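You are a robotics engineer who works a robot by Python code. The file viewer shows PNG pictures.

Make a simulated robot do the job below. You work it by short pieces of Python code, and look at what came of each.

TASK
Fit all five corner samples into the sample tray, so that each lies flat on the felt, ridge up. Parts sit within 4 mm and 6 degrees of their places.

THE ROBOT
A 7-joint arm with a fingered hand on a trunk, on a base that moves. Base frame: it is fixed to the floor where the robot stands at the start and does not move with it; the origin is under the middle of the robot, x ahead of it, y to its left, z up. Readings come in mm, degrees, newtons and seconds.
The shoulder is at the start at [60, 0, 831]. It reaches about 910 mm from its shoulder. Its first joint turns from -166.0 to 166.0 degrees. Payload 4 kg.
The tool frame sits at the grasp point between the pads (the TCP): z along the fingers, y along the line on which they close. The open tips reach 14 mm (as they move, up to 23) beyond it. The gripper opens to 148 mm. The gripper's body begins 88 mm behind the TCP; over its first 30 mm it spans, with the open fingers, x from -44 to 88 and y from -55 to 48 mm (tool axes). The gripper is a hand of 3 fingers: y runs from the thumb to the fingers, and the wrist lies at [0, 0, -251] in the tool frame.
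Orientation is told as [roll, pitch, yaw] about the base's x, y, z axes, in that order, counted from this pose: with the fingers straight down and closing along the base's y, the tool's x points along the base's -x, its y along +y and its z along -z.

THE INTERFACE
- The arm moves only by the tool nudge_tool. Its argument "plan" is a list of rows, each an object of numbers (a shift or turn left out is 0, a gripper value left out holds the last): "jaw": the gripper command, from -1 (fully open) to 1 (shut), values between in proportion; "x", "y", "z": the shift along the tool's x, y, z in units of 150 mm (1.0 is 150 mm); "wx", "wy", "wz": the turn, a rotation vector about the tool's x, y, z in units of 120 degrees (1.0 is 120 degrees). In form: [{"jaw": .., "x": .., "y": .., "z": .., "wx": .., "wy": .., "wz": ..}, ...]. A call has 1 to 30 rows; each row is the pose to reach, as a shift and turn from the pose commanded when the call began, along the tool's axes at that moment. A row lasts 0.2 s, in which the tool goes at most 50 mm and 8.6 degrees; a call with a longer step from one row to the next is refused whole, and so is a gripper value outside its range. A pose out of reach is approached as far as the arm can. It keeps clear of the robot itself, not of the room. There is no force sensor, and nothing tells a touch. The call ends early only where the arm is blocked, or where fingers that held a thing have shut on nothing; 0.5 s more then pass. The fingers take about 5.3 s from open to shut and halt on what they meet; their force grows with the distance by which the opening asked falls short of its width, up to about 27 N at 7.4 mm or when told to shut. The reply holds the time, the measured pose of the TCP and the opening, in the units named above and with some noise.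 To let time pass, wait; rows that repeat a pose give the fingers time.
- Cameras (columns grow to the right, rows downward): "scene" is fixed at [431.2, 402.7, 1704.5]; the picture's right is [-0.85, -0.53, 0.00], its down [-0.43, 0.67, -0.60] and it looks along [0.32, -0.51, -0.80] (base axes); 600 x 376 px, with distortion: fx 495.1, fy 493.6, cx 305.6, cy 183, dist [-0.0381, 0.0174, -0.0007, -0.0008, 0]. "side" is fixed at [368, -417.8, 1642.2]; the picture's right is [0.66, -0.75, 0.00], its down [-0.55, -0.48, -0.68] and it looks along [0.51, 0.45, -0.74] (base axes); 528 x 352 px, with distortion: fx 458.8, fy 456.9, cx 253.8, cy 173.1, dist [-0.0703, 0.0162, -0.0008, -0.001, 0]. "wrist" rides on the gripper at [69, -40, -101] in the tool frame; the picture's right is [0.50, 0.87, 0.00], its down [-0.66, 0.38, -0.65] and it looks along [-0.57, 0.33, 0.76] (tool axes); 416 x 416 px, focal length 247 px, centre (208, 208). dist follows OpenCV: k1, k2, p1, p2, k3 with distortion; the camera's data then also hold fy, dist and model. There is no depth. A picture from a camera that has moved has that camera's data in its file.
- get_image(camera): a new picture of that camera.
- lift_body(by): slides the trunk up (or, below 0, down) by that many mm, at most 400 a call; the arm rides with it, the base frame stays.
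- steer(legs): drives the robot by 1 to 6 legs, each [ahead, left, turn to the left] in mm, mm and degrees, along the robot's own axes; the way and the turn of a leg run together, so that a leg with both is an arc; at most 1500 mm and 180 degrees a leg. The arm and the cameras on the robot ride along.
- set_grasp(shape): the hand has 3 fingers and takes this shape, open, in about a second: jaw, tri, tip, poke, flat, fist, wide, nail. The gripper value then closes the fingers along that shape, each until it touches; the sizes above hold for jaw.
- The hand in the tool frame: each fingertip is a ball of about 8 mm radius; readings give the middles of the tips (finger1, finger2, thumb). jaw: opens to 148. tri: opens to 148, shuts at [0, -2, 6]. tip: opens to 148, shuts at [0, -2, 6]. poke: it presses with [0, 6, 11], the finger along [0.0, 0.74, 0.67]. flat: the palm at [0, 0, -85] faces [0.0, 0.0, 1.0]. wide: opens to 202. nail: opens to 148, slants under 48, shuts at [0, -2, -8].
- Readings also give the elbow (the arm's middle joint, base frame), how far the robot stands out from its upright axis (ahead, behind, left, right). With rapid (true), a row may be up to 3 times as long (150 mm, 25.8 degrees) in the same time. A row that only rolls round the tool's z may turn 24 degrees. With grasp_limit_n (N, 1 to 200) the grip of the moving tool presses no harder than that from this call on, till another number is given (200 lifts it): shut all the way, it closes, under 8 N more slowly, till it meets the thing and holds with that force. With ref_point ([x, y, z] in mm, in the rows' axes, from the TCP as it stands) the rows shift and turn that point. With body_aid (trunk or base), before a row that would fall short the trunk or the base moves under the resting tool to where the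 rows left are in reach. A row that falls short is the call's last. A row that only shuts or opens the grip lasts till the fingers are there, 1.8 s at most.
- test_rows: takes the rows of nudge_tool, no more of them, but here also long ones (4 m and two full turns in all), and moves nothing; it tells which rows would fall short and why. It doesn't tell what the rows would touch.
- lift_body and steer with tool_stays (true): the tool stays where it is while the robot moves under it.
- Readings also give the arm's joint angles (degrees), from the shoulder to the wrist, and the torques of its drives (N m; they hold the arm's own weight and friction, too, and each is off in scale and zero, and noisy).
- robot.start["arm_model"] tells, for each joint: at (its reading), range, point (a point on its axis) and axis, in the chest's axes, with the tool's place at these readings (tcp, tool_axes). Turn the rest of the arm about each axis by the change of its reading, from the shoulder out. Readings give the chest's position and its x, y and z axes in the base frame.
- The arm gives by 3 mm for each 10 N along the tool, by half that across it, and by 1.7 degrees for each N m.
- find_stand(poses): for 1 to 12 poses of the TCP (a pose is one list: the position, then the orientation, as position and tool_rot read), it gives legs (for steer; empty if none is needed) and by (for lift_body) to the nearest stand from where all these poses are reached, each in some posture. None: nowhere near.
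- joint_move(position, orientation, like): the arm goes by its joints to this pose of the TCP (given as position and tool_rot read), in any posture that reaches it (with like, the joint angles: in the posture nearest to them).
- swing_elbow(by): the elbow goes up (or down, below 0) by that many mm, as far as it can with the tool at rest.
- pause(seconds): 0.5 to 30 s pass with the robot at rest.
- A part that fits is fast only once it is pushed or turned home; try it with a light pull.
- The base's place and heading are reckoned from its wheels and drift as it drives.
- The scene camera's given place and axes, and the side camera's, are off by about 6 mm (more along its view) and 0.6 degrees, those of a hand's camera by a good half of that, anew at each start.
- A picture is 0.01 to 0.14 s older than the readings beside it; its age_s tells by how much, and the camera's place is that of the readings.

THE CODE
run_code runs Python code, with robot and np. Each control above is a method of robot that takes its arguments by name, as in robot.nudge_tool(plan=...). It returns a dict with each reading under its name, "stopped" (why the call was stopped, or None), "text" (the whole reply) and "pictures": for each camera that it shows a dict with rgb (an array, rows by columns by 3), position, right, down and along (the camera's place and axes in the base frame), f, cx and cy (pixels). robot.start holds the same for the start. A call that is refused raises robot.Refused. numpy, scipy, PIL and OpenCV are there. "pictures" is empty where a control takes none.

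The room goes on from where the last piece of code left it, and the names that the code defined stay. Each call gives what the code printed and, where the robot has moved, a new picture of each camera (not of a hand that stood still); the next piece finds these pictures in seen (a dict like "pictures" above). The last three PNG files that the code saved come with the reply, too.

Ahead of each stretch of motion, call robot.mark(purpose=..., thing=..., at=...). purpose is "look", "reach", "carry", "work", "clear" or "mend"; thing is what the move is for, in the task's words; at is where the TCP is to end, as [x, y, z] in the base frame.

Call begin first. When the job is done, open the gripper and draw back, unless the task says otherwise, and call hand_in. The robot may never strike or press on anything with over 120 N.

Request:
begin()

```text
The code runs in /workdir/runs/start0.
t: 0.0
position: [389.2, -77.2, 1029.6]
tool_rot: [0.0, 0.1, -0.1]
opening: 148.0
shape: jaw
fingertips: [[70.7, 41.2, 6.0], [-71.1, 41.5, 5.7], [-0.1, -81.8, 6.6]]
joint angles: [-0.2, -0.8, -13.2, 76.9, -0.2, 103.8, -103.0]
joint torques: [-0.79, -6.83, -0.27, -5.58, -0.11, -0.12, 0.03]
elbow: [91.8, -9.2, 1169.7]
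trunk travel left (down, up): [-266.0, 324.0]
robot x, y, heading: [-2.6, -0.9, 0.2]
stands out: [471.0, 285.0, 326.0, 261.0]
chest position: [-0.5, 0.9, 830.6]
chest axes: [[1.0, 0.0, 0.0], [0.0, 1.0, 0.0], [0.0, 0.0, 1.0]]
at 0 s; pictures: scene, wrist, side
```

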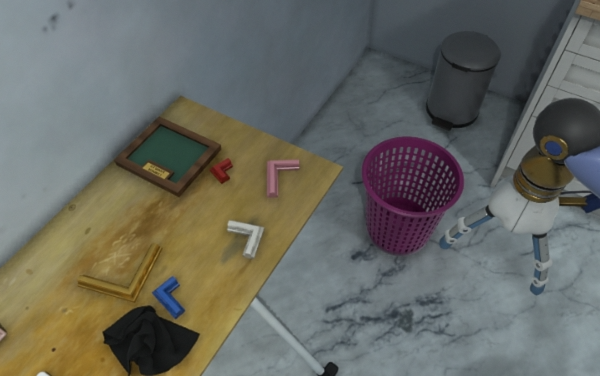

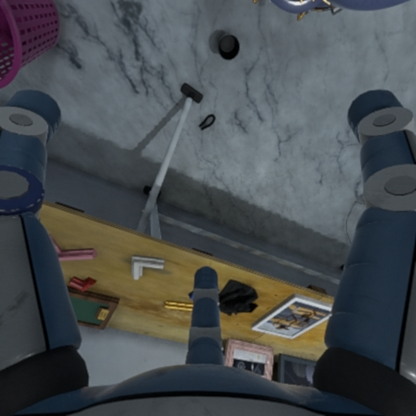

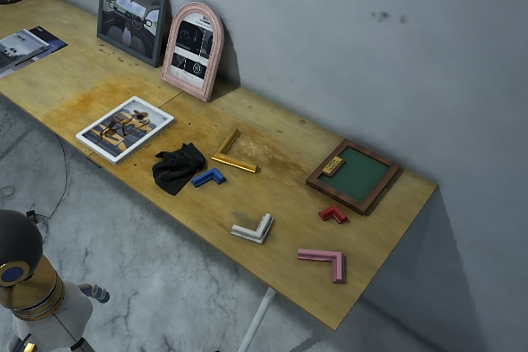

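```python
import cv2, json
from PIL import Image
S=robot.start
print({k:v for k,v in S.items() if k not in('pictures','text')})
for k,p in S['pictures'].items():
    print(k,{a:(b if a!='rgb' else b.shape) for a,b in p.items()})
def crop(p,box,s,name):
    im=Image.fromarray(p['rgb'] if isinstance(p,dict) else p).crop(box)
    im=im.resize((im.width*s,im.height*s),Image.BICUBIC); im.save(name)
crop(S['pictures']['scene'],(60,90,350,350),4,'a.png')
crop(S['pictures']['side'],(170,110,450,310),4,'b.png')
```

```text
{'stopped': None, 't': 0.0, 'position': [389.2, -77.2, 1029.6], 'tool_rot': [0.0, 0.1, -0.1], 'opening': 148.0, 'shape': 'jaw', 'fingertips': [[70.7, 41.2, 6.0], [-71.1, 41.5, 5.7], [-0.1, -81.8, 6.6]], 'joint angles': [-0.2, -0.8, -13.2, 76.9, -0.2, 103.8, -103.0], 'joint torques': [-0.79, -6.83, -0.27, -5.58, -0.11, -0.12, 0.03], 'elbow': [91.8, -9.2, 1169.7], 'trunk travel left (down, up)': [-266.0, 324.0], 'robot x, y, heading': [-2.6, -0.9, 0.2], 'stands out': [471.0, 285.0, 326.0, 261.0], 'chest position': [-0.5, 0.9, 830.6], 'chest axes': [[1.0, 0.0, 0.0], [0.0, 1.0, 0.0], [0.0, 0.0, 1.0]], 'arm_model': {'at': [-0.24, -0.79, -13.19, 76.93, -0.18, 103.83, -103.0], 'range': [[-164.0, 164.0], [-84.0, 118.0], [-147.0, 147.0], [2.0, 147.0], [-164.0, 164.0], [-115.0, 115.0], [-172.0, 172.0]], 'point': [[60.0, 0.0, -161.7], [60.0, 0.0, 0.2], [58.6, -0.1, 101.2], [90.9, -8.3, 337.3], [180.3, -29.0, 397.4], [388.4, -77.0, 450.0], [388.4, -77.0, 380.0]], 'axis': [[0.0, 0.0, -1.0], [-0.0041, 1.0, 0.0], [-0.0137, -0.0001, 0.9999], [0.2242, 0.9745, 0.0032], [0.9461, -0.2184, 0.2391], [0.2249, 0.9744, 0.0], [0.0, 0.0, -1.0]], 'slides': [False, False, False, False, False, False, False], 'tcp': [388.4, -77.0, 199.3], 'tool_axes': [[-1.0, 0.0, 0.0], [0.0, 1.0, 0.0], [0.0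, 0.0, -1.0]]}}
scene {'position': array([ 431.2,  402.7, 1704.5]), 'right': array([-0.8459, -0.5334,  0.    ]), 'down': array([-0.4253,  0.6744, -0.6036]), 'along': array([ 0.3219, -0.5106, -0.7973]), 'f': 495.1, 'cx': 305.6, 'cy': 183.0, 'fy': 493.6, 'dist': array([-0.0381,  0.0174, -0.0007, -0.0008,  0.    ]), 'model': 'radial', 'age_s': 0.087, 'rgb': (376, 600, 3)}
wrist {'position': array([ 319.6, -117.1, 1130.7]), 'right': array([-5.010e-01,  8.654e-01, -3.000e-04]), 'down': array([0.6547, 0.3792, 0.6539]), 'along': array([ 0.566 ,  0.3274, -0.7566]), 'f': 247.2, 'cx': 208.0, 'cy': 208.0, 'age_s': 0.089, 'rgb': (416, 416, 3)}
side {'position': array([ 368. , -417.8, 1642.2]), 'right': array([ 0.6588, -0.7523,  0.    ]), 'down': array([-0.5537, -0.4849, -0.677 ]), 'along': array([ 0.5093,  0.446 , -0.736 ]), 'f': 458.8, 'cx': 253.8, 'cy': 173.1, 'fy': 456.9, 'dist': array([-0.0703,  0.0162, -0.0008, -0.001 ,  0.    ]), 'model': 'radial', 'age_s': 0.115, 'rgb': (352, 528, 3)}
at 0 s; pictures: a.png, b.png
```

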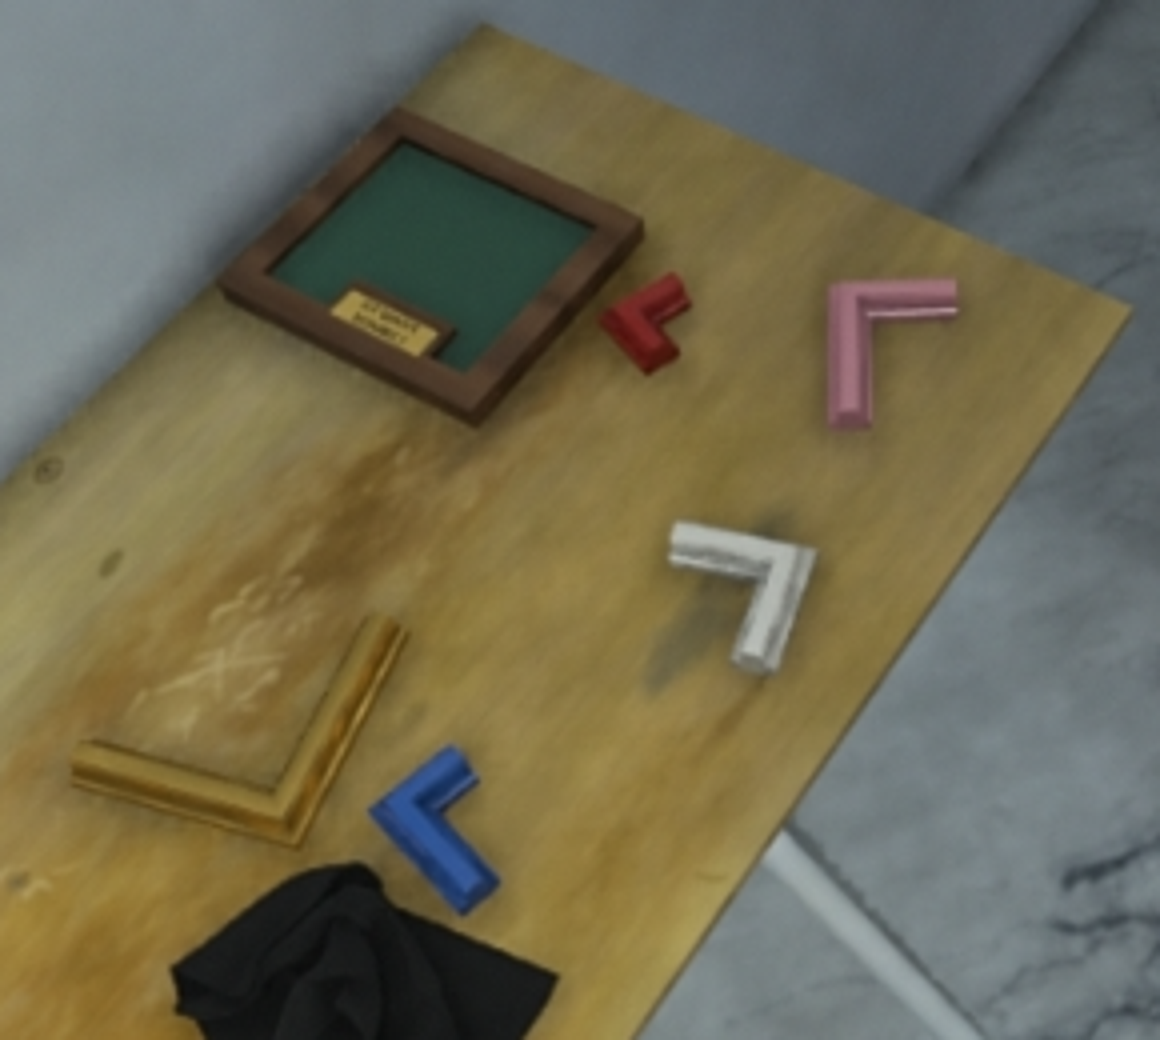

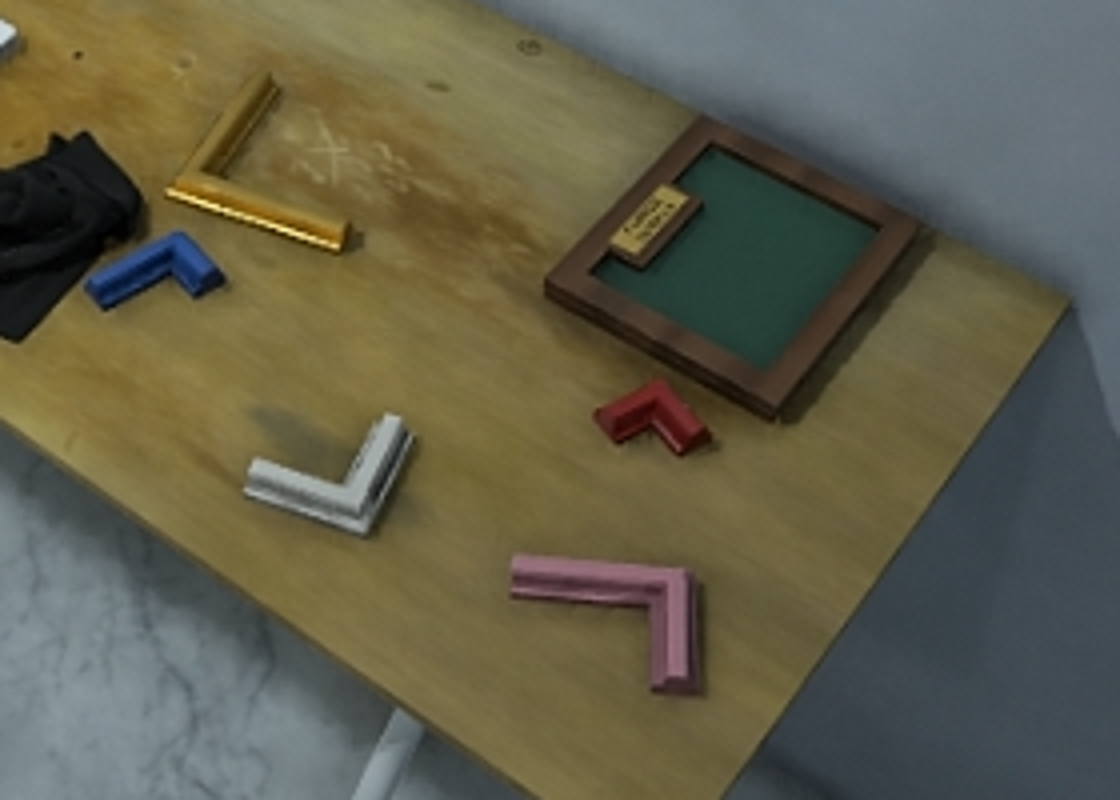

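```python
def grab(cam,n=8):
    ps=[robot.get_image(camera=cam)['pictures'][cam] for i in range(n)]
    p=dict(ps[-1]); 
    p['raw']=[q['rgb'] for q in ps]
    p['f32']=np.mean([q['rgb'].astype(np.float32) for q in ps],0)
    p['rgb']=np.clip(p['f32']+.5,0,255).astype(np.uint8)
    for k in ('position','right','down','along'):
        p[k]=np.mean([q[k] for q in ps],0)
    return p
P0={c:grab(c,10) for c in('scene','side','wrist')}
def KD(p):
    K=np.array([[p['f'],0,p['cx']],[0,p.get('fy',p['f']),p['cy']],[0,0,1.]])
    return K,np.array(p.get('dist',np.zeros(5)),float)
def Rm(p): return np.array([p['right'],p['down'],p['along']],float)
def ray(p,uv):
    K,D=KD(p)
    n=cv2.undistortPoints(np.array(uv,float).reshape(-1,1,2),K,D).reshape(-1,2)
    d=np.c_[n,np.ones(len(n))]@Rm(p)
    return d/np.linalg.norm(d,axis=1)[:,None]
def proj(p,X):
    X=np.atleast_2d(np.array(X,float)); c=(X-p['position'])@Rm(p).T
    K,D=KD(p)
    x=c[:,0]/c[:,2];y=c[:,1]/c[:,2];r=x*x+y*y
    g=1+D[0]*r+D[1]*r*r+D[4]*r**3
    xd=x*g+2*D[2]*x*y+D[3]*(r+2*x*x); yd=y*g+D[2]*(r+2*y*y)+2*D[3]*x*y
    return np.c_[K[0,0]*xd+K[0,2],K[1,1]*yd+K[1,2]]
def onz(p,uv,z):
    d=ray(p,uv); t=(z-p['position'][2])/d[:,2]
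    return p['position']+d*t[:,None]
def tri(obs):
    A=np.zeros((3,3));b=np.zeros(3);L=[]
    for p,uv in obs:
        d=ray(p,[uv])[0];M=np.eye(3)-np.outer(d,d);A+=M;b+=M@p['position'];L.append((M,p['position']))
    X=np.linalg.solve(A,b)
    return X,[np.linalg.norm(M@(X-o)) for M,o in L]
np.set_printoptions(precision=1,suppress=True,linewidth=150)
a=lambda x,y:(60+(x+.5)/4-.5,90+(y+.5)/4-.5)
b=lambda x,y:(170+(x+.5)/4-.5,110+(y+.5)/4-.5)
for n,u,v in [('tab far',(483,22),(1072,300)),('tray1',(398,108),(921,222)),('tray2',(643,219),(775,404)),('tray3',(473,410),(545,281)),('tray4',(219,279),(702,115)),
 ('in1',(403,139),(883,225)),('in2',(596,227),(764,371)),('in3',(468,373),(590,270)),('in4',(268,271),(712,144)),('knot',(48,468),(529,46)),('knot2',(111,563),(437,86)),('X',(222,664),(329,152))]:
    print(n,*tri([(P0['scene'],a(*u)),(P0['side'],b(*v))]))
crop(P0['scene'],(105,105,245,205),8,'a.png')
crop(P0['side'],(295,128,415,232),8,'b.png')
crop(P0['wrist'],(40,220,280,350),5,'c.png')
```

```text
tab far [1258.4 -268.7  767.4] [np.float64(3.6607289552375186), np.float64(3.660728955237516)]
tray1 [1237.  -165.2  784.7] [np.float64(2.906689674699214), np.float64(2.9066896746990447)]
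tray2 [1042.7 -174.   785.8] [np.float64(1.7869174235637022), np.float64(1.786917423563636)]
tray3 [1037.6   -8.6  779.1] [np.float64(2.674349953127458), np.float64(2.6743499531272246)]
tray4 [1231.1    0.9  782.5] [np.float64(3.542198217306327), np.float64(3.542198217306516)]
in1 [1217.8 -147.5  783.4] [np.float64(1.77503200037725), np.float64(1.7750320003770284)]
in2 [1063.6 -154.4  783. ] [np.float64(2.9520196191819426), np.float64(2.9520196191821784)]
in3 [1058.2  -26.6  782.9] [np.float64(0.4155300892976626), np.float64(0.41553008929751123)]
in4 [1211.2  -20.2  782. ] [np.float64(3.141277918256056), np.float64(3.141277918255984)]
knot [1230.1  147.8  761.4] [np.float64(3.2061916030981923), np.float64(3.206191603098245)]
knot2 [1153.3  172.5  758.4] [np.float64(2.4379373936076707), np.float64(2.4379373936076876)]
X [1052.   185.5  759. ] [np.float64(3.43041237939578), np.float64(3.4304123793959245)]
at 0 s; pictures: a.png, b.png, c.png
```

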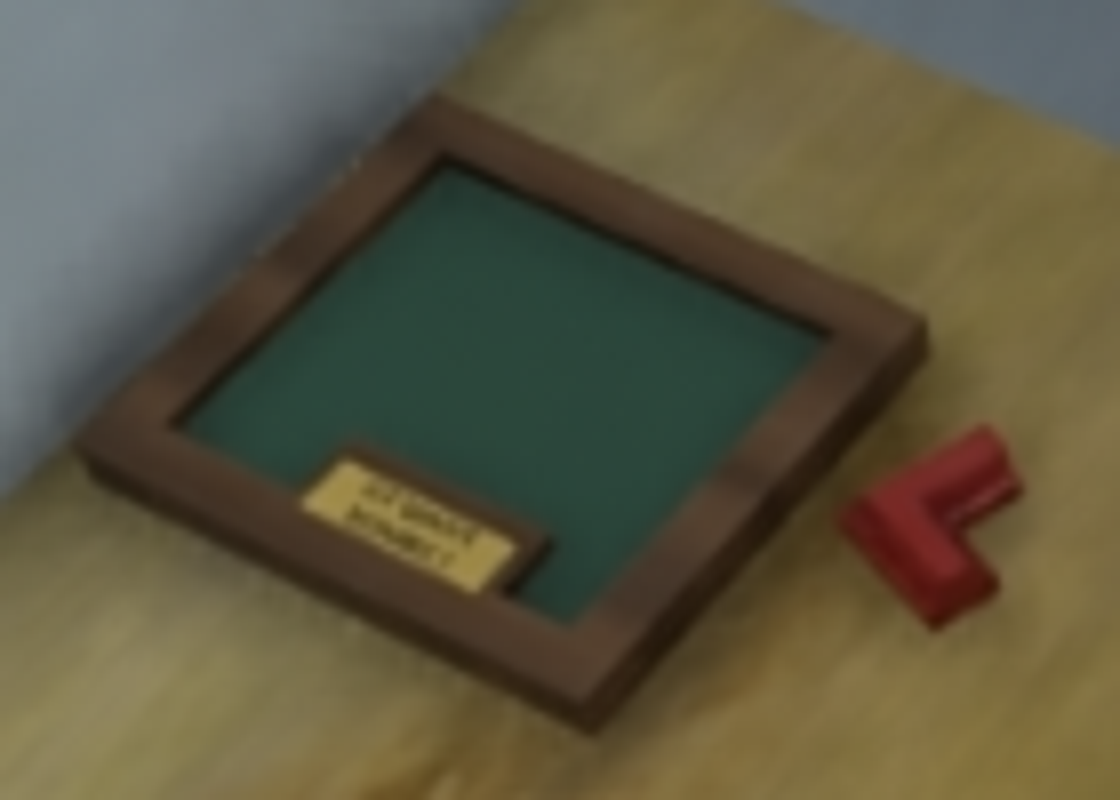

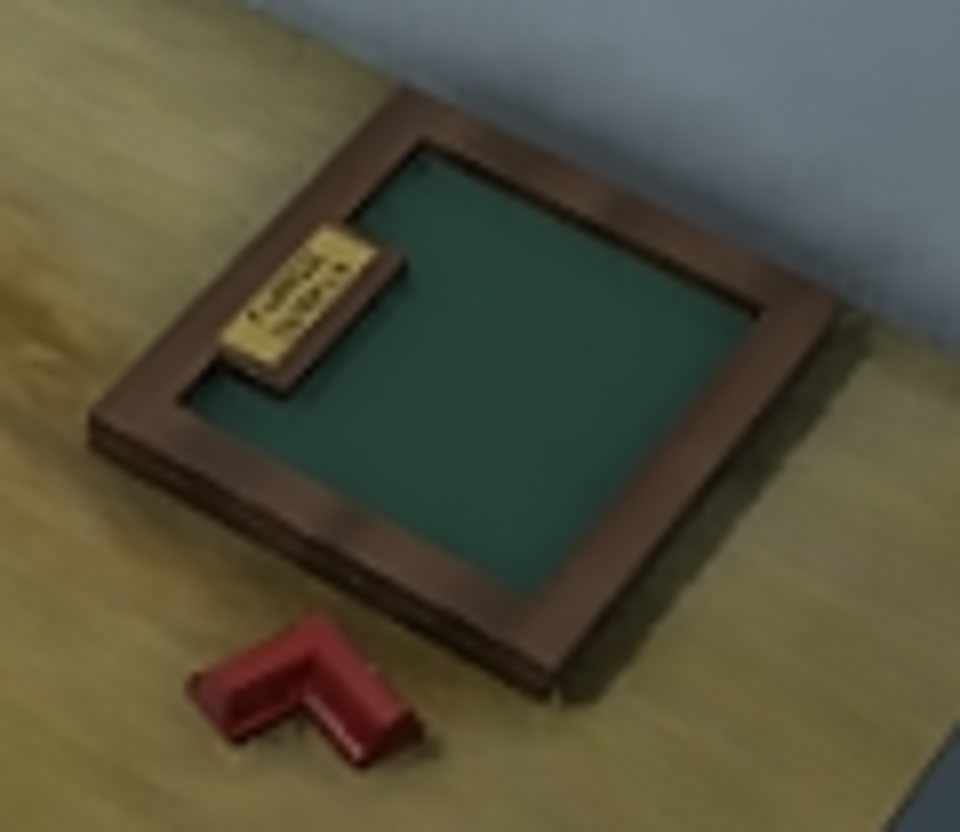

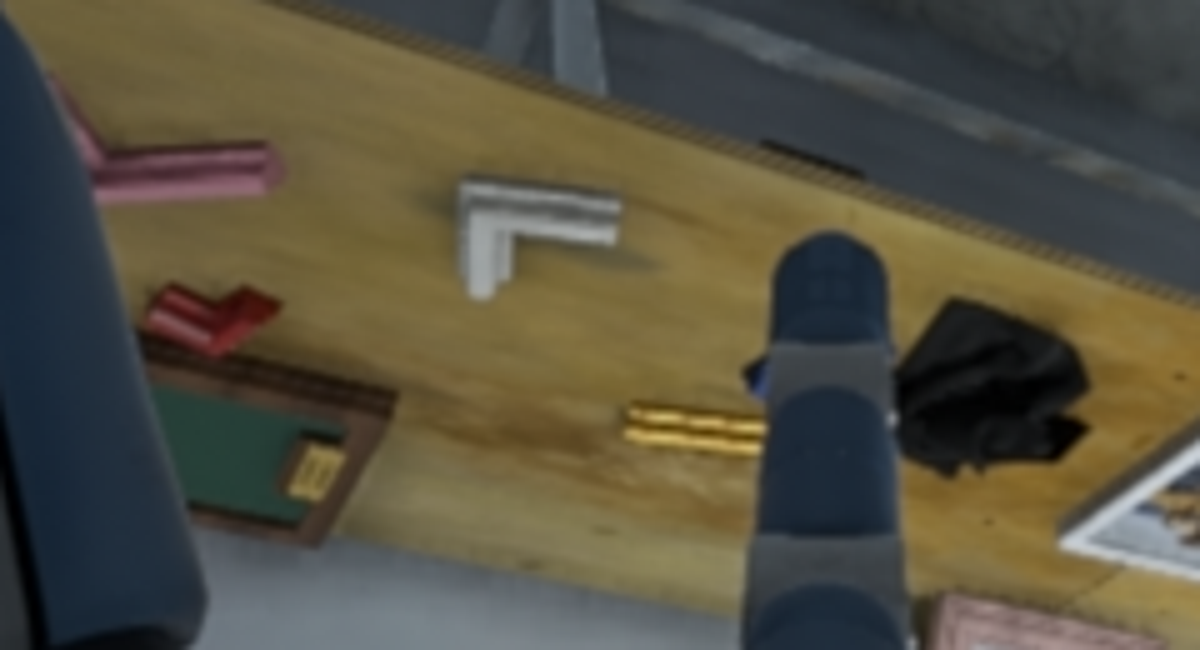

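```python
def ortho(p,z,x0,x1,y0,y1,s=2,grid=50):
    # picture: up = +x, left = +y
    xs=x1-(np.arange(int((x1-x0)*s))+.5)/s; ys=y1-(np.arange(int((y1-y0)*s))+.5)/s
    Y,X=np.meshgrid(ys,xs)
    uv=proj(p,np.c_[X.ravel(),Y.ravel(),np.full(X.size,z)]).astype(np.float32)
    im=cv2.remap(p['rgb'],uv[:,0].reshape(X.shape),uv[:,1].reshape(X.shape),cv2.INTER_CUBIC)
    im=np.ascontiguousarray(im)
    if grid:
        for x in range(int(np.ceil(x0/grid))*grid,int(x1),grid):
            cv2.putText(im,str(x),(0,int((x1-x)*s)),0,.4,(255,255,255))
            for y in range(int(np.ceil(y0/grid))*grid,int(y1),grid):
                cv2.drawMarker(im,(int((y1-y)*s),int((x1-x)*s)),(0,255,255),0,5)
        for y in range(int(np.ceil(y0/grid))*grid,int(y1),grid):
            cv2.putText(im,str(y),(int((y1-y)*s),10),0,.4,(255,255,255))
    return im
Image.fromarray(ortho(P0['scene'],760,700,1300,-330,400,1.6)).save('a.png')
Image.fromarray(ortho(P0['side'],760,700,1300,-330,400,1.6)).save('b.png')
```

```text
at 0 s; pictures: a.png, b.png
```

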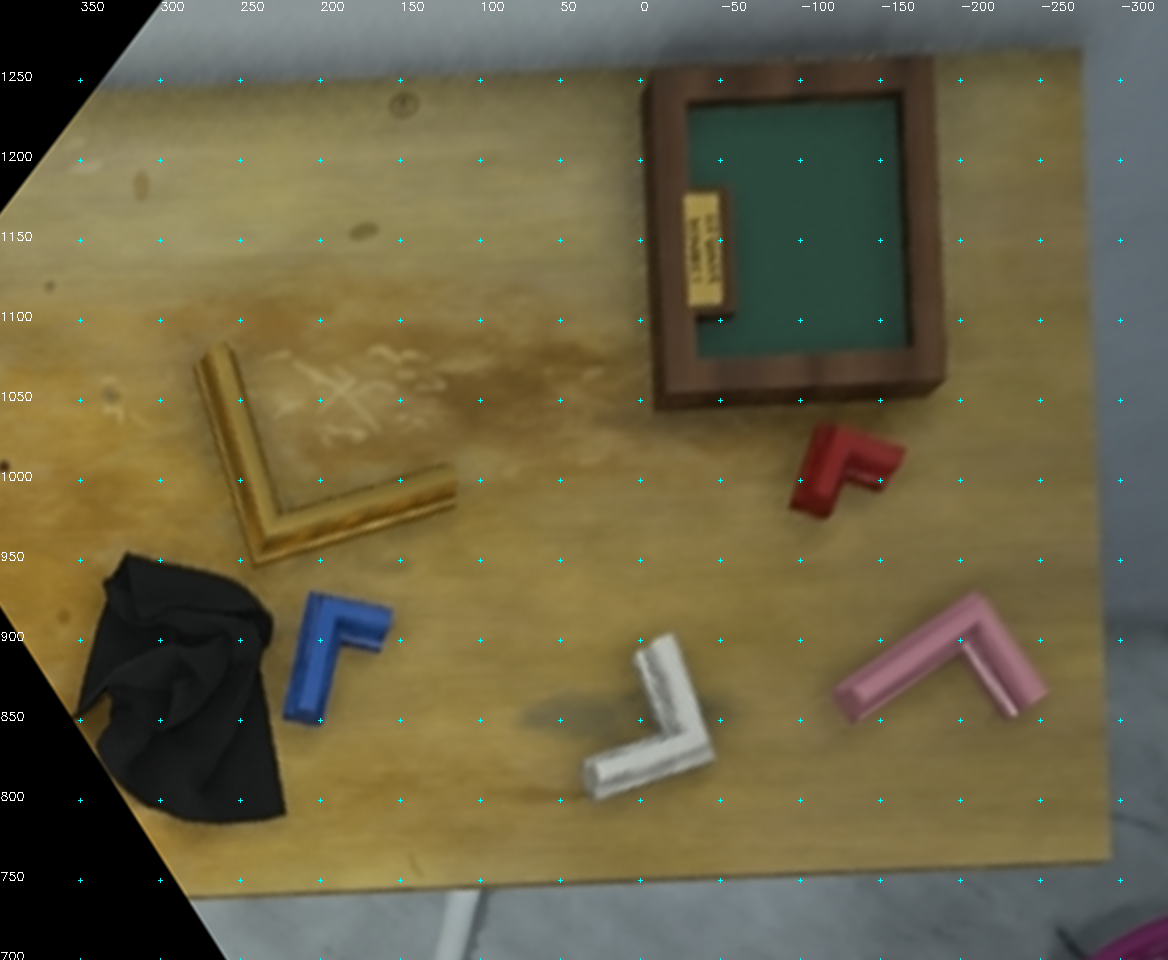

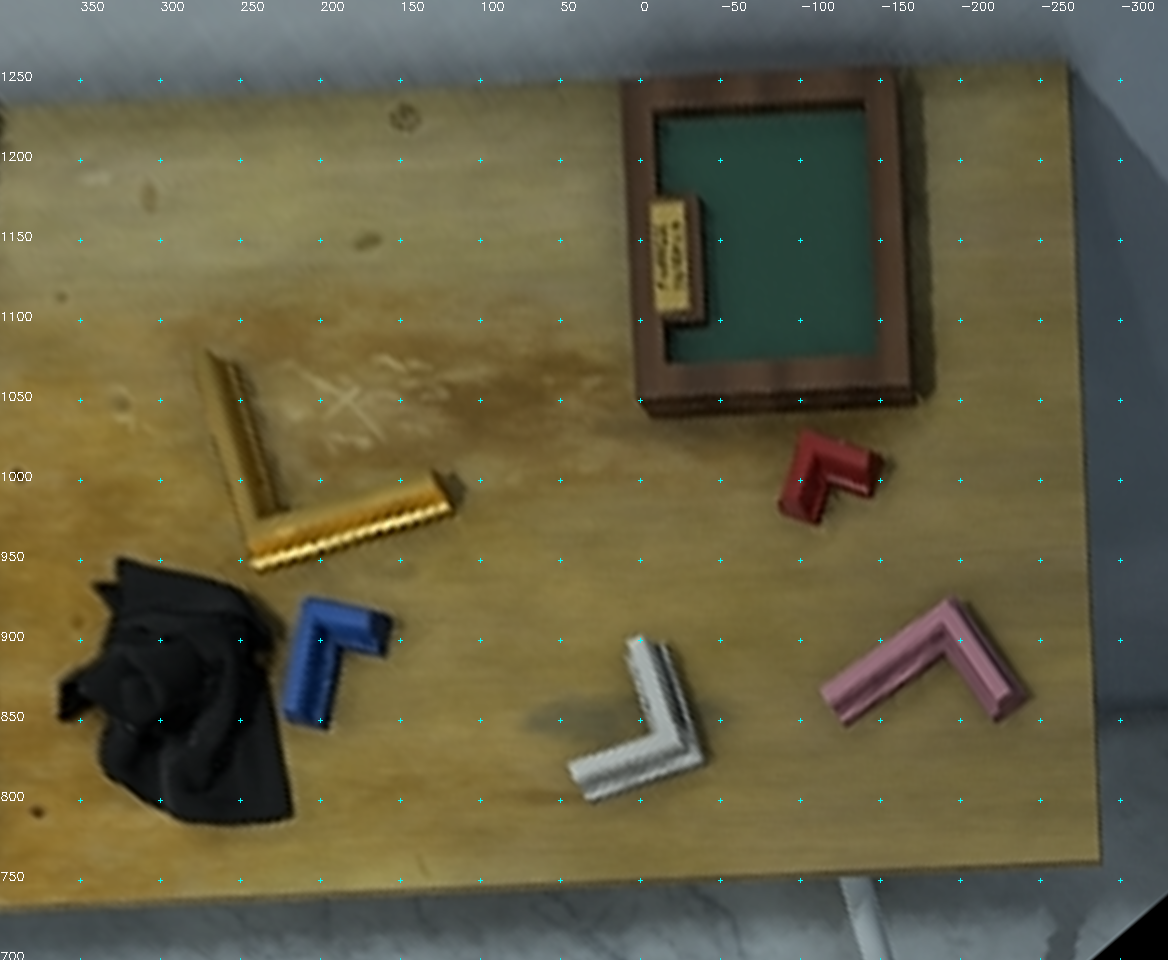

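```python
PCS={'gold':(5,5),'pink':(4,3),'white':(3,3),'blue':(3,2),'red':(2,2)}
# grid i along +x (0..5), j along +y (0..4); label j=4,i=1..3 ; leg A dir d, leg B = d turned +90
free={(i,j) for i in range(6) for j in range(5)}-{(1,4),(2,4),(3,4)}
dirs=[(1,0),(0,1),(-1,0),(0,-1)]
def cells(n,i,j,k):
    A,B=PCS[n];d=dirs[k];e=dirs[(k+1)%4]
    return {(i+t*d[0],j+t*d[1]) for t in range(A)}|{(i+t*e[0],j+t*e[1]) for t in range(B)}
sols=[]
def rec(ns,fr,cur):
    if not ns: sols.append(dict(cur));return
    for (i,j) in sorted(fr):
        for k in range(4):
            c=cells(ns[0],i,j,k)
            if c<=fr: rec(ns[1:],fr-c,cur+[(ns[0],(i,j,k))])
rec(list(PCS),free,[])
for s in sols:
    g={c:n[0].upper() for n,v in s.items() for c in cells(n,*v)}
    print(s)
    for i in range(5,-1,-1): print(' '.join(g.get((i,j),'#') for j in range(4,-1,-1)))
def tile(ims,name,cols=3):
    h=max(i.shape[0] for i in ims);w=max(i.shape[1] for i in ims)
    R=(len(ims)+cols-1)//cols
    o=np.zeros((R*h,cols*w,3),np.uint8)
    for k,i in enumerate(ims): o[k//cols*h:k//cols*h+i.shape[0],k%cols*w:k%cols*w+i.shape[1]]=i
    Image.fromarray(o).save(name)
def zoom(p,X,r=22,s=9):
    u,v=proj(p,X)[0].round().astype(int)
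    return np.array(Image.fromarray(p['rgb']).crop((u-r,v-r,u+r,v+r)).resize((2*r*s,2*r*s),Image.LANCZOS))
C=[(1070,262,765),(990,130,765),(890,190,765),(850,-5,765),(885,-185,765),(1000,-125,765)]
tile([zoom(P0['scene'],c) for c in C],'a.png');tile([zoom(P0['side'],c) for c in C],'b.png')
crop(P0['scene'],(420,80,600,310),4,'c.png')
```

```text
{'gold': (5, 0, 1), 'pink': (4, 1, 1), 'white': (0, 2, 0), 'blue': (3, 3, 2), 'red': (0, 1, 3)}
G G G G G
P P P P G
# B B P G
# B W P G
# B W R G
W W W R R
at 0 s; pictures: a.png, b.png, c.png
```

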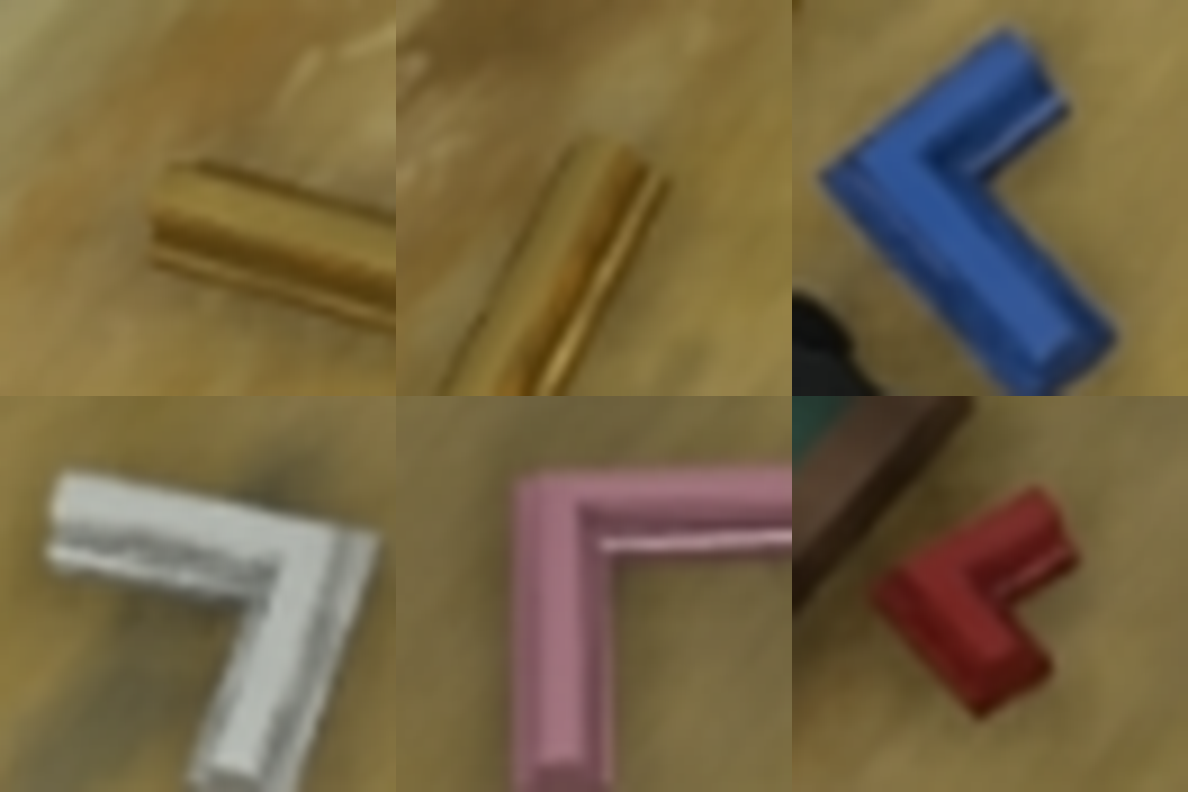

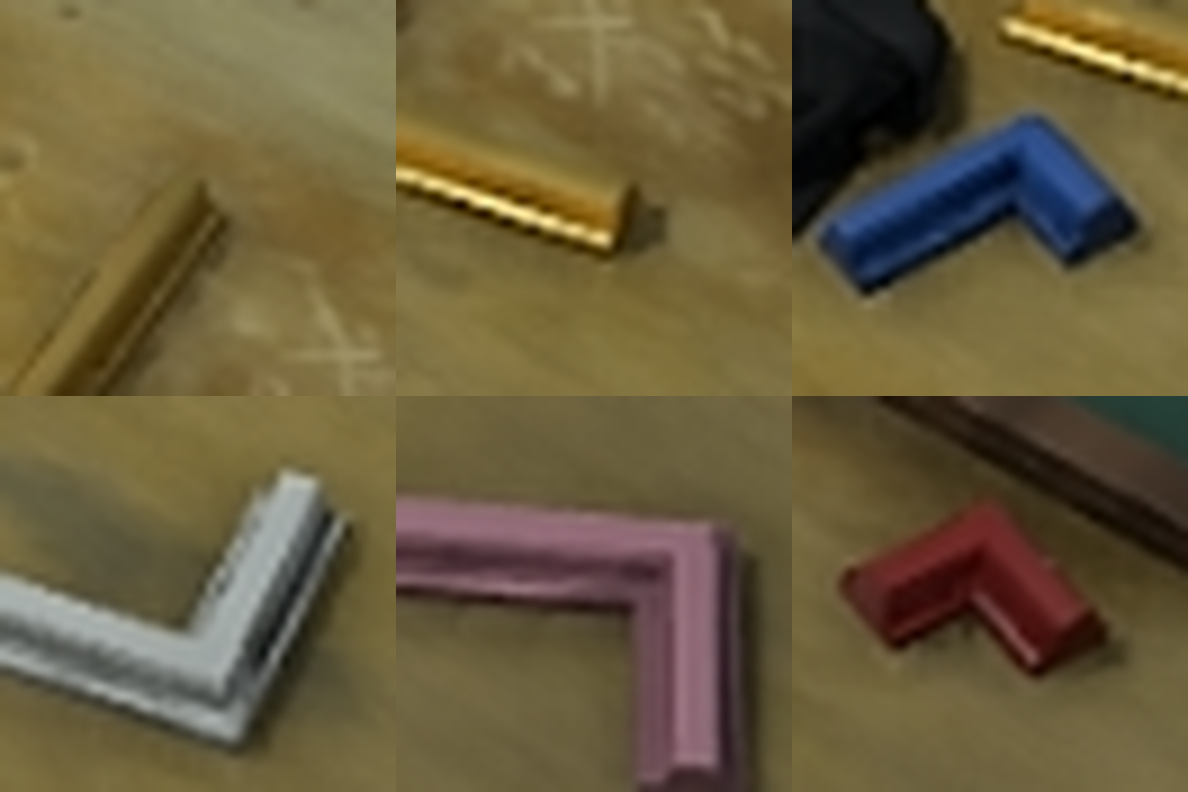

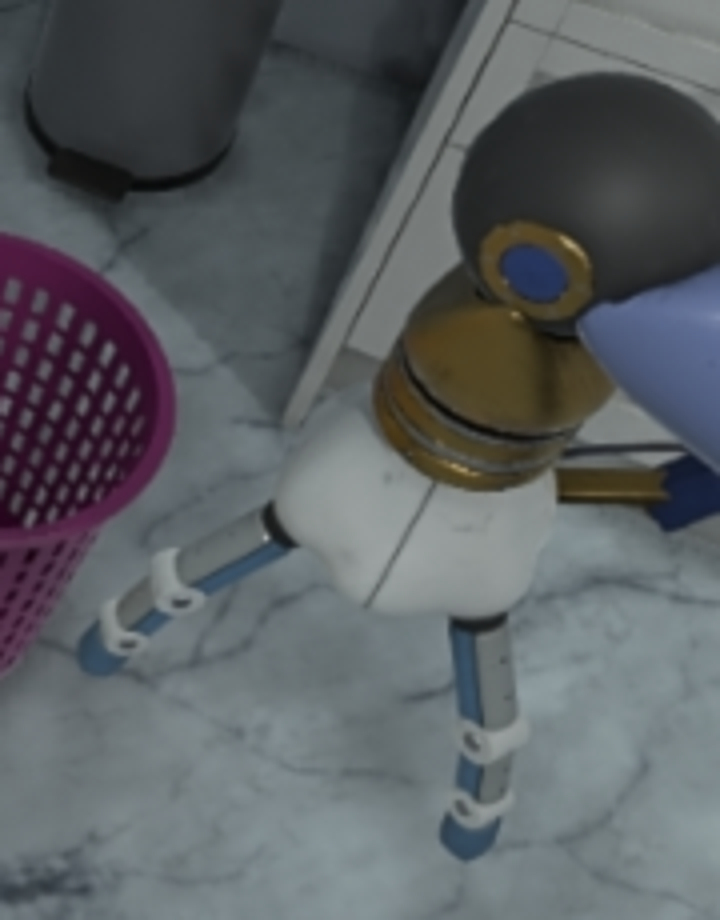

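```python
SOL=sols[0]
w=P0['wrist']
print('foot',onz(w,[(191,92),(150,190),(228,46),(208,122)],20), onz(P0['scene'],[(330,370),(255,302)],30))
print('basket',onz(P0['scene'],[(400,240)],0))
crop(w,(0,0,416,300),3,'a.png'); crop(P0['side'],(0,100,300,352),4,'b.png')
poses=[[1195,-100,790,0,0,90],[1195,-100,790,0,0,-90],[1170,-140,850,0,0,0],[1000,240,780,0,0,0],[830,0,780,0,0,0],[880,-170,780,0,0,0],[880,200,780,0,0,0]]
print(robot.find_stand(poses=poses)['text'])
```

```text
foot [[ 625.9  -23.2   20. ]
 [1197.9   16.5   20. ]
 [ 410.    22.5   20. ]
 [ 701.3  103.5   20. ]] [[ 623.1  -53.7   30. ]
 [ 973.9 -117.3   30. ]]
basket [[ 649.3 -647.8    0. ]]
legs: [[975.0, -300.0, 0.0], [0.0, 0.0, 90.0]]
by: -100.0
at 0 s; pictures: scene, wrist, side, a.png, b.png
```

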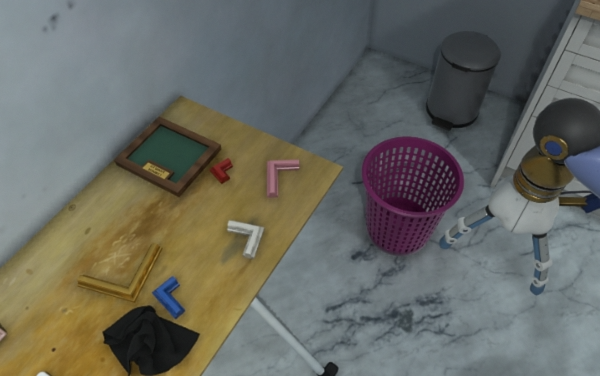

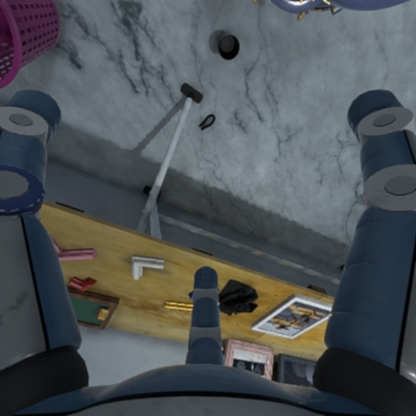

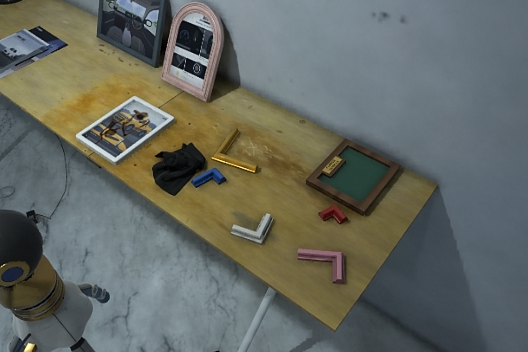

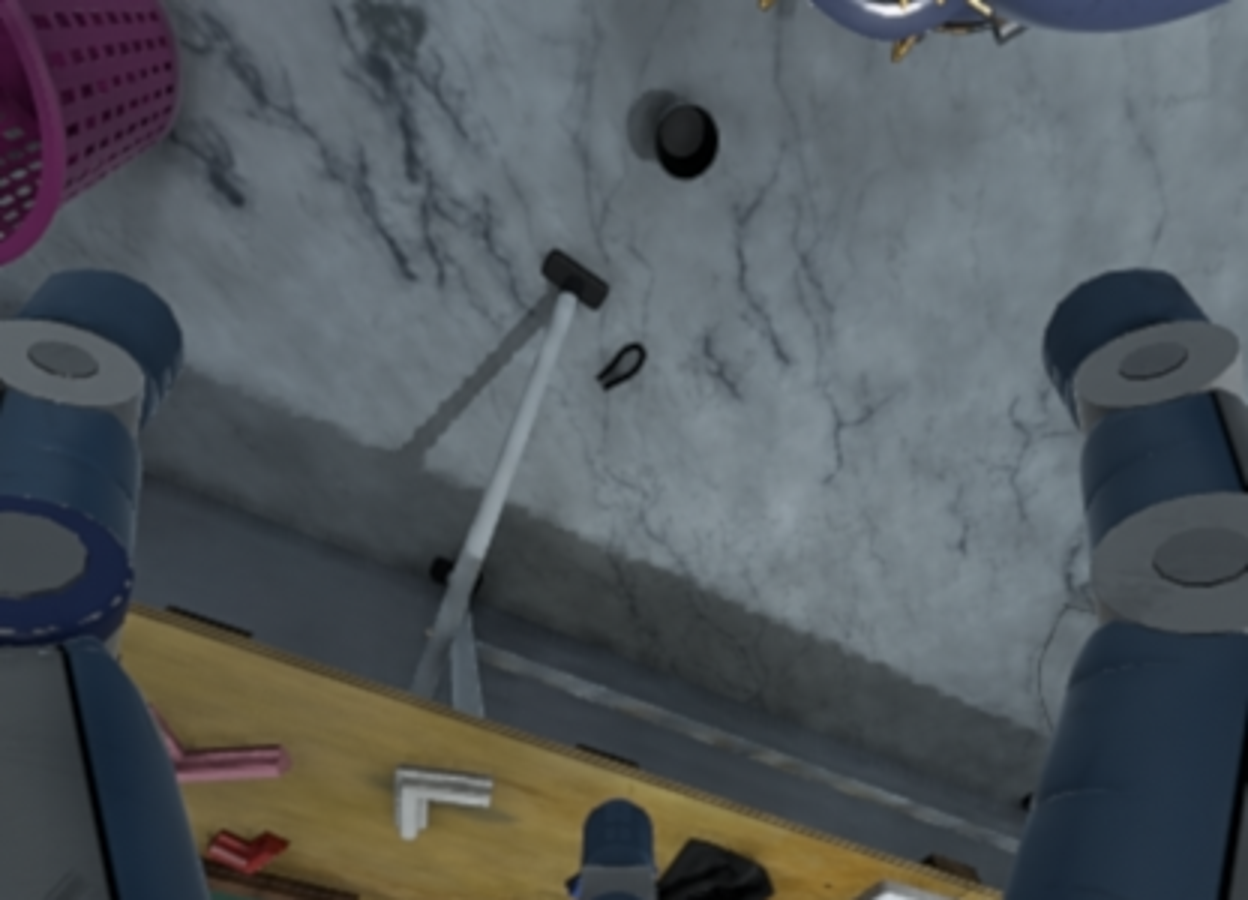

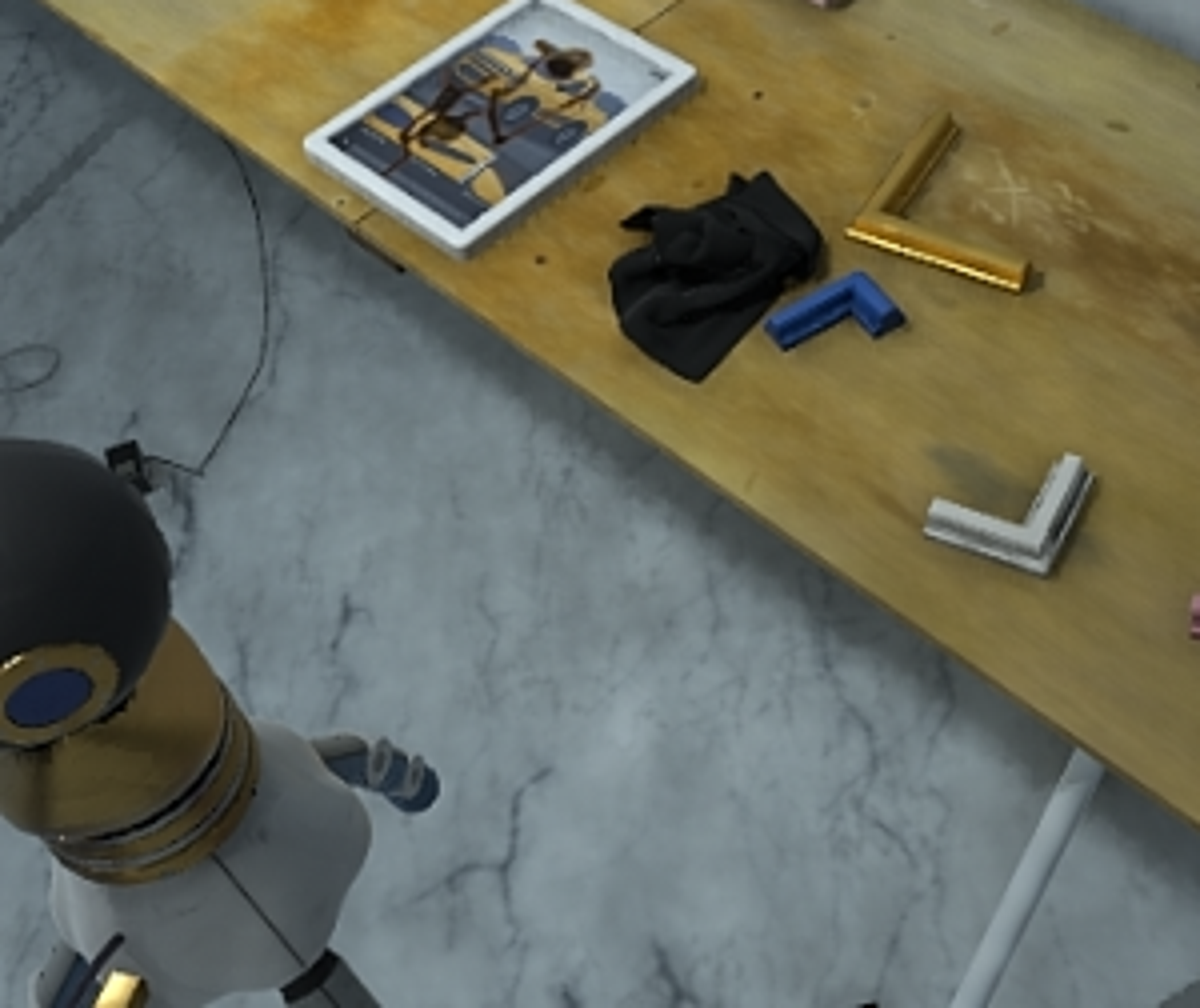

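```python
print('foot',tri([(w,(191.3,92.7)),(P0['scene'],(329,372))]))
print('cup', onz(w,[(227.5,43),(220,43),(235,43)],0), onz(w,[(228.3,46.5),(218,46.5),(239,46.5)],80))
print('base', onz(w,[(297,13),(301,19),(335,13),(370,10),(272,0)],0),onz(w,[(297,13),(301,19),(335,13),(370,10),(272,0)],200))
tile([ortho(P0[c],0,0,1500,-1500,1000,.45,200) for c in('scene','wrist')],'a.png',1)
tile([ortho(P0[c],0,0,1500,-1000,1500,.45,200) for c in('side',)],'b.png',1)
crop(w,(170,0,416,140),5,'c.png')
```

```text
foot (array([612.1, -28.4,  90. ]), [np.float64(4.000578698290793), np.float64(4.00057869829075)])
cup [[404.4  18.    0. ]
 [418.8  -6.9   0. ]
 [390.   42.9   0. ]] [[405.8  16.7  80. ]
 [424.3 -15.3  80. ]
 [386.6  49.9  80. ]]
base [[203.4 184.9   0. ]
 [208.9 209.6   0. ]
 [134.9 303.1   0. ]
 [ 66.4 404.6   0. ]
 [220.5  84.    0. ]] [[223.9 131.5 200. ]
 [228.5 151.8 200. ]
 [167.6 228.7 200. ]
 [111.2 312.3 200. ]
 [238.   48.4 200. ]]
at 0 s; pictures: a.png, b.png, c.png
```

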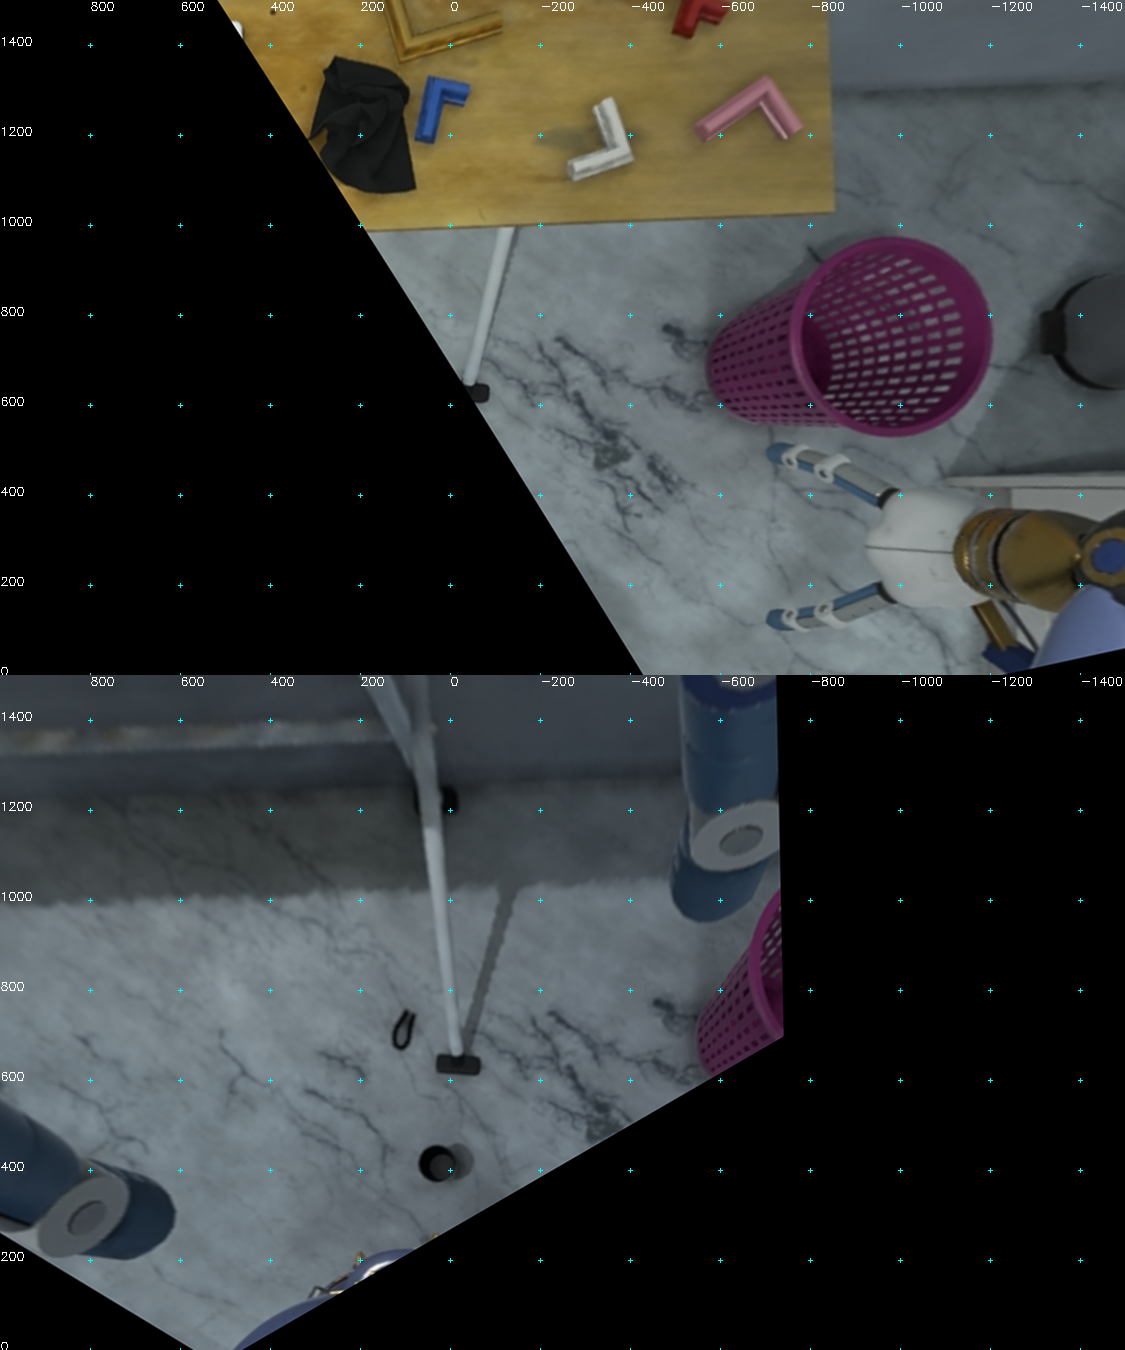

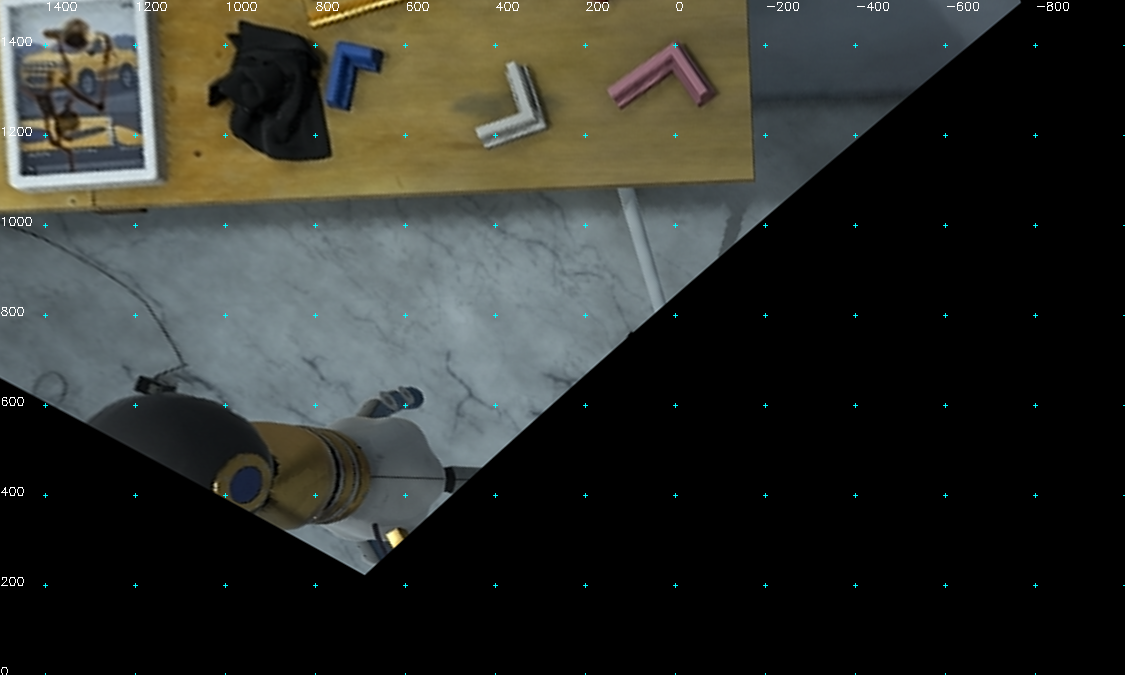

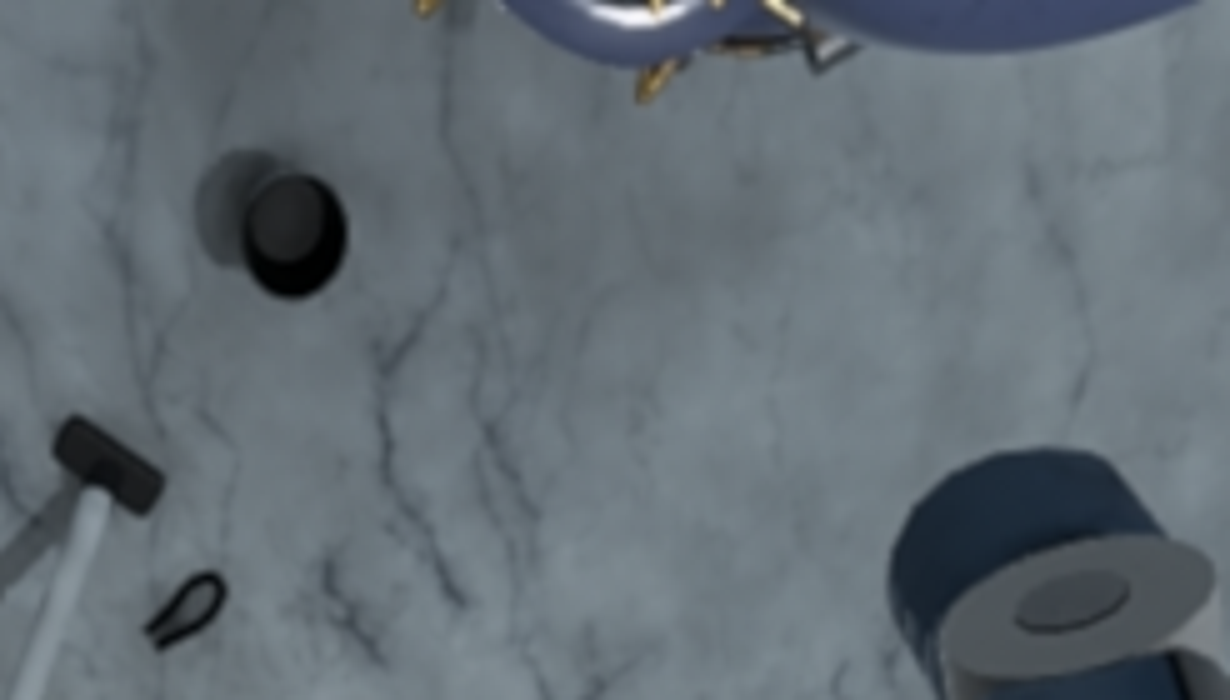

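```python
robot.mark(purpose='reach',thing='gold corner sample',at=[790,273,1030])
r=robot.steer(legs=[[100,350,0],[300,0,0]])
print(r['text'])
```

```text
t: 4.6
position: [796.6, 271.7, 1030.2]
tool_rot: [0.0, 0.1, -0.2]
opening: 148.0
shape: jaw
fingertips: [[70.7, 41.2, 6.0], [-71.1, 41.5, 5.7], [-0.1, -81.8, 6.6]]
joint angles: [-0.2, -0.8, -13.2, 76.9, -0.2, 103.8, -103.0]
joint torques: [-0.81, -6.63, -0.2, -5.72, -0.07, -0.08, 0.06]
elbow: [498.4, 341.0, 1166.6]
trunk travel left (down, up): [-266.0, 324.0]
robot x, y, heading: [408.1, 352.9, -0.1]
stands out: [471.0, 334.0, 327.0, 327.0]
chest position: [408.5, 349.7, 832.7]
chest axes: [[1.0, -0.0029, -0.0001], [0.0029, 1.0, -0.0001], [0.0001, 0.0001, 1.0]]
at 5 s; pictures: scene, wrist, side
```

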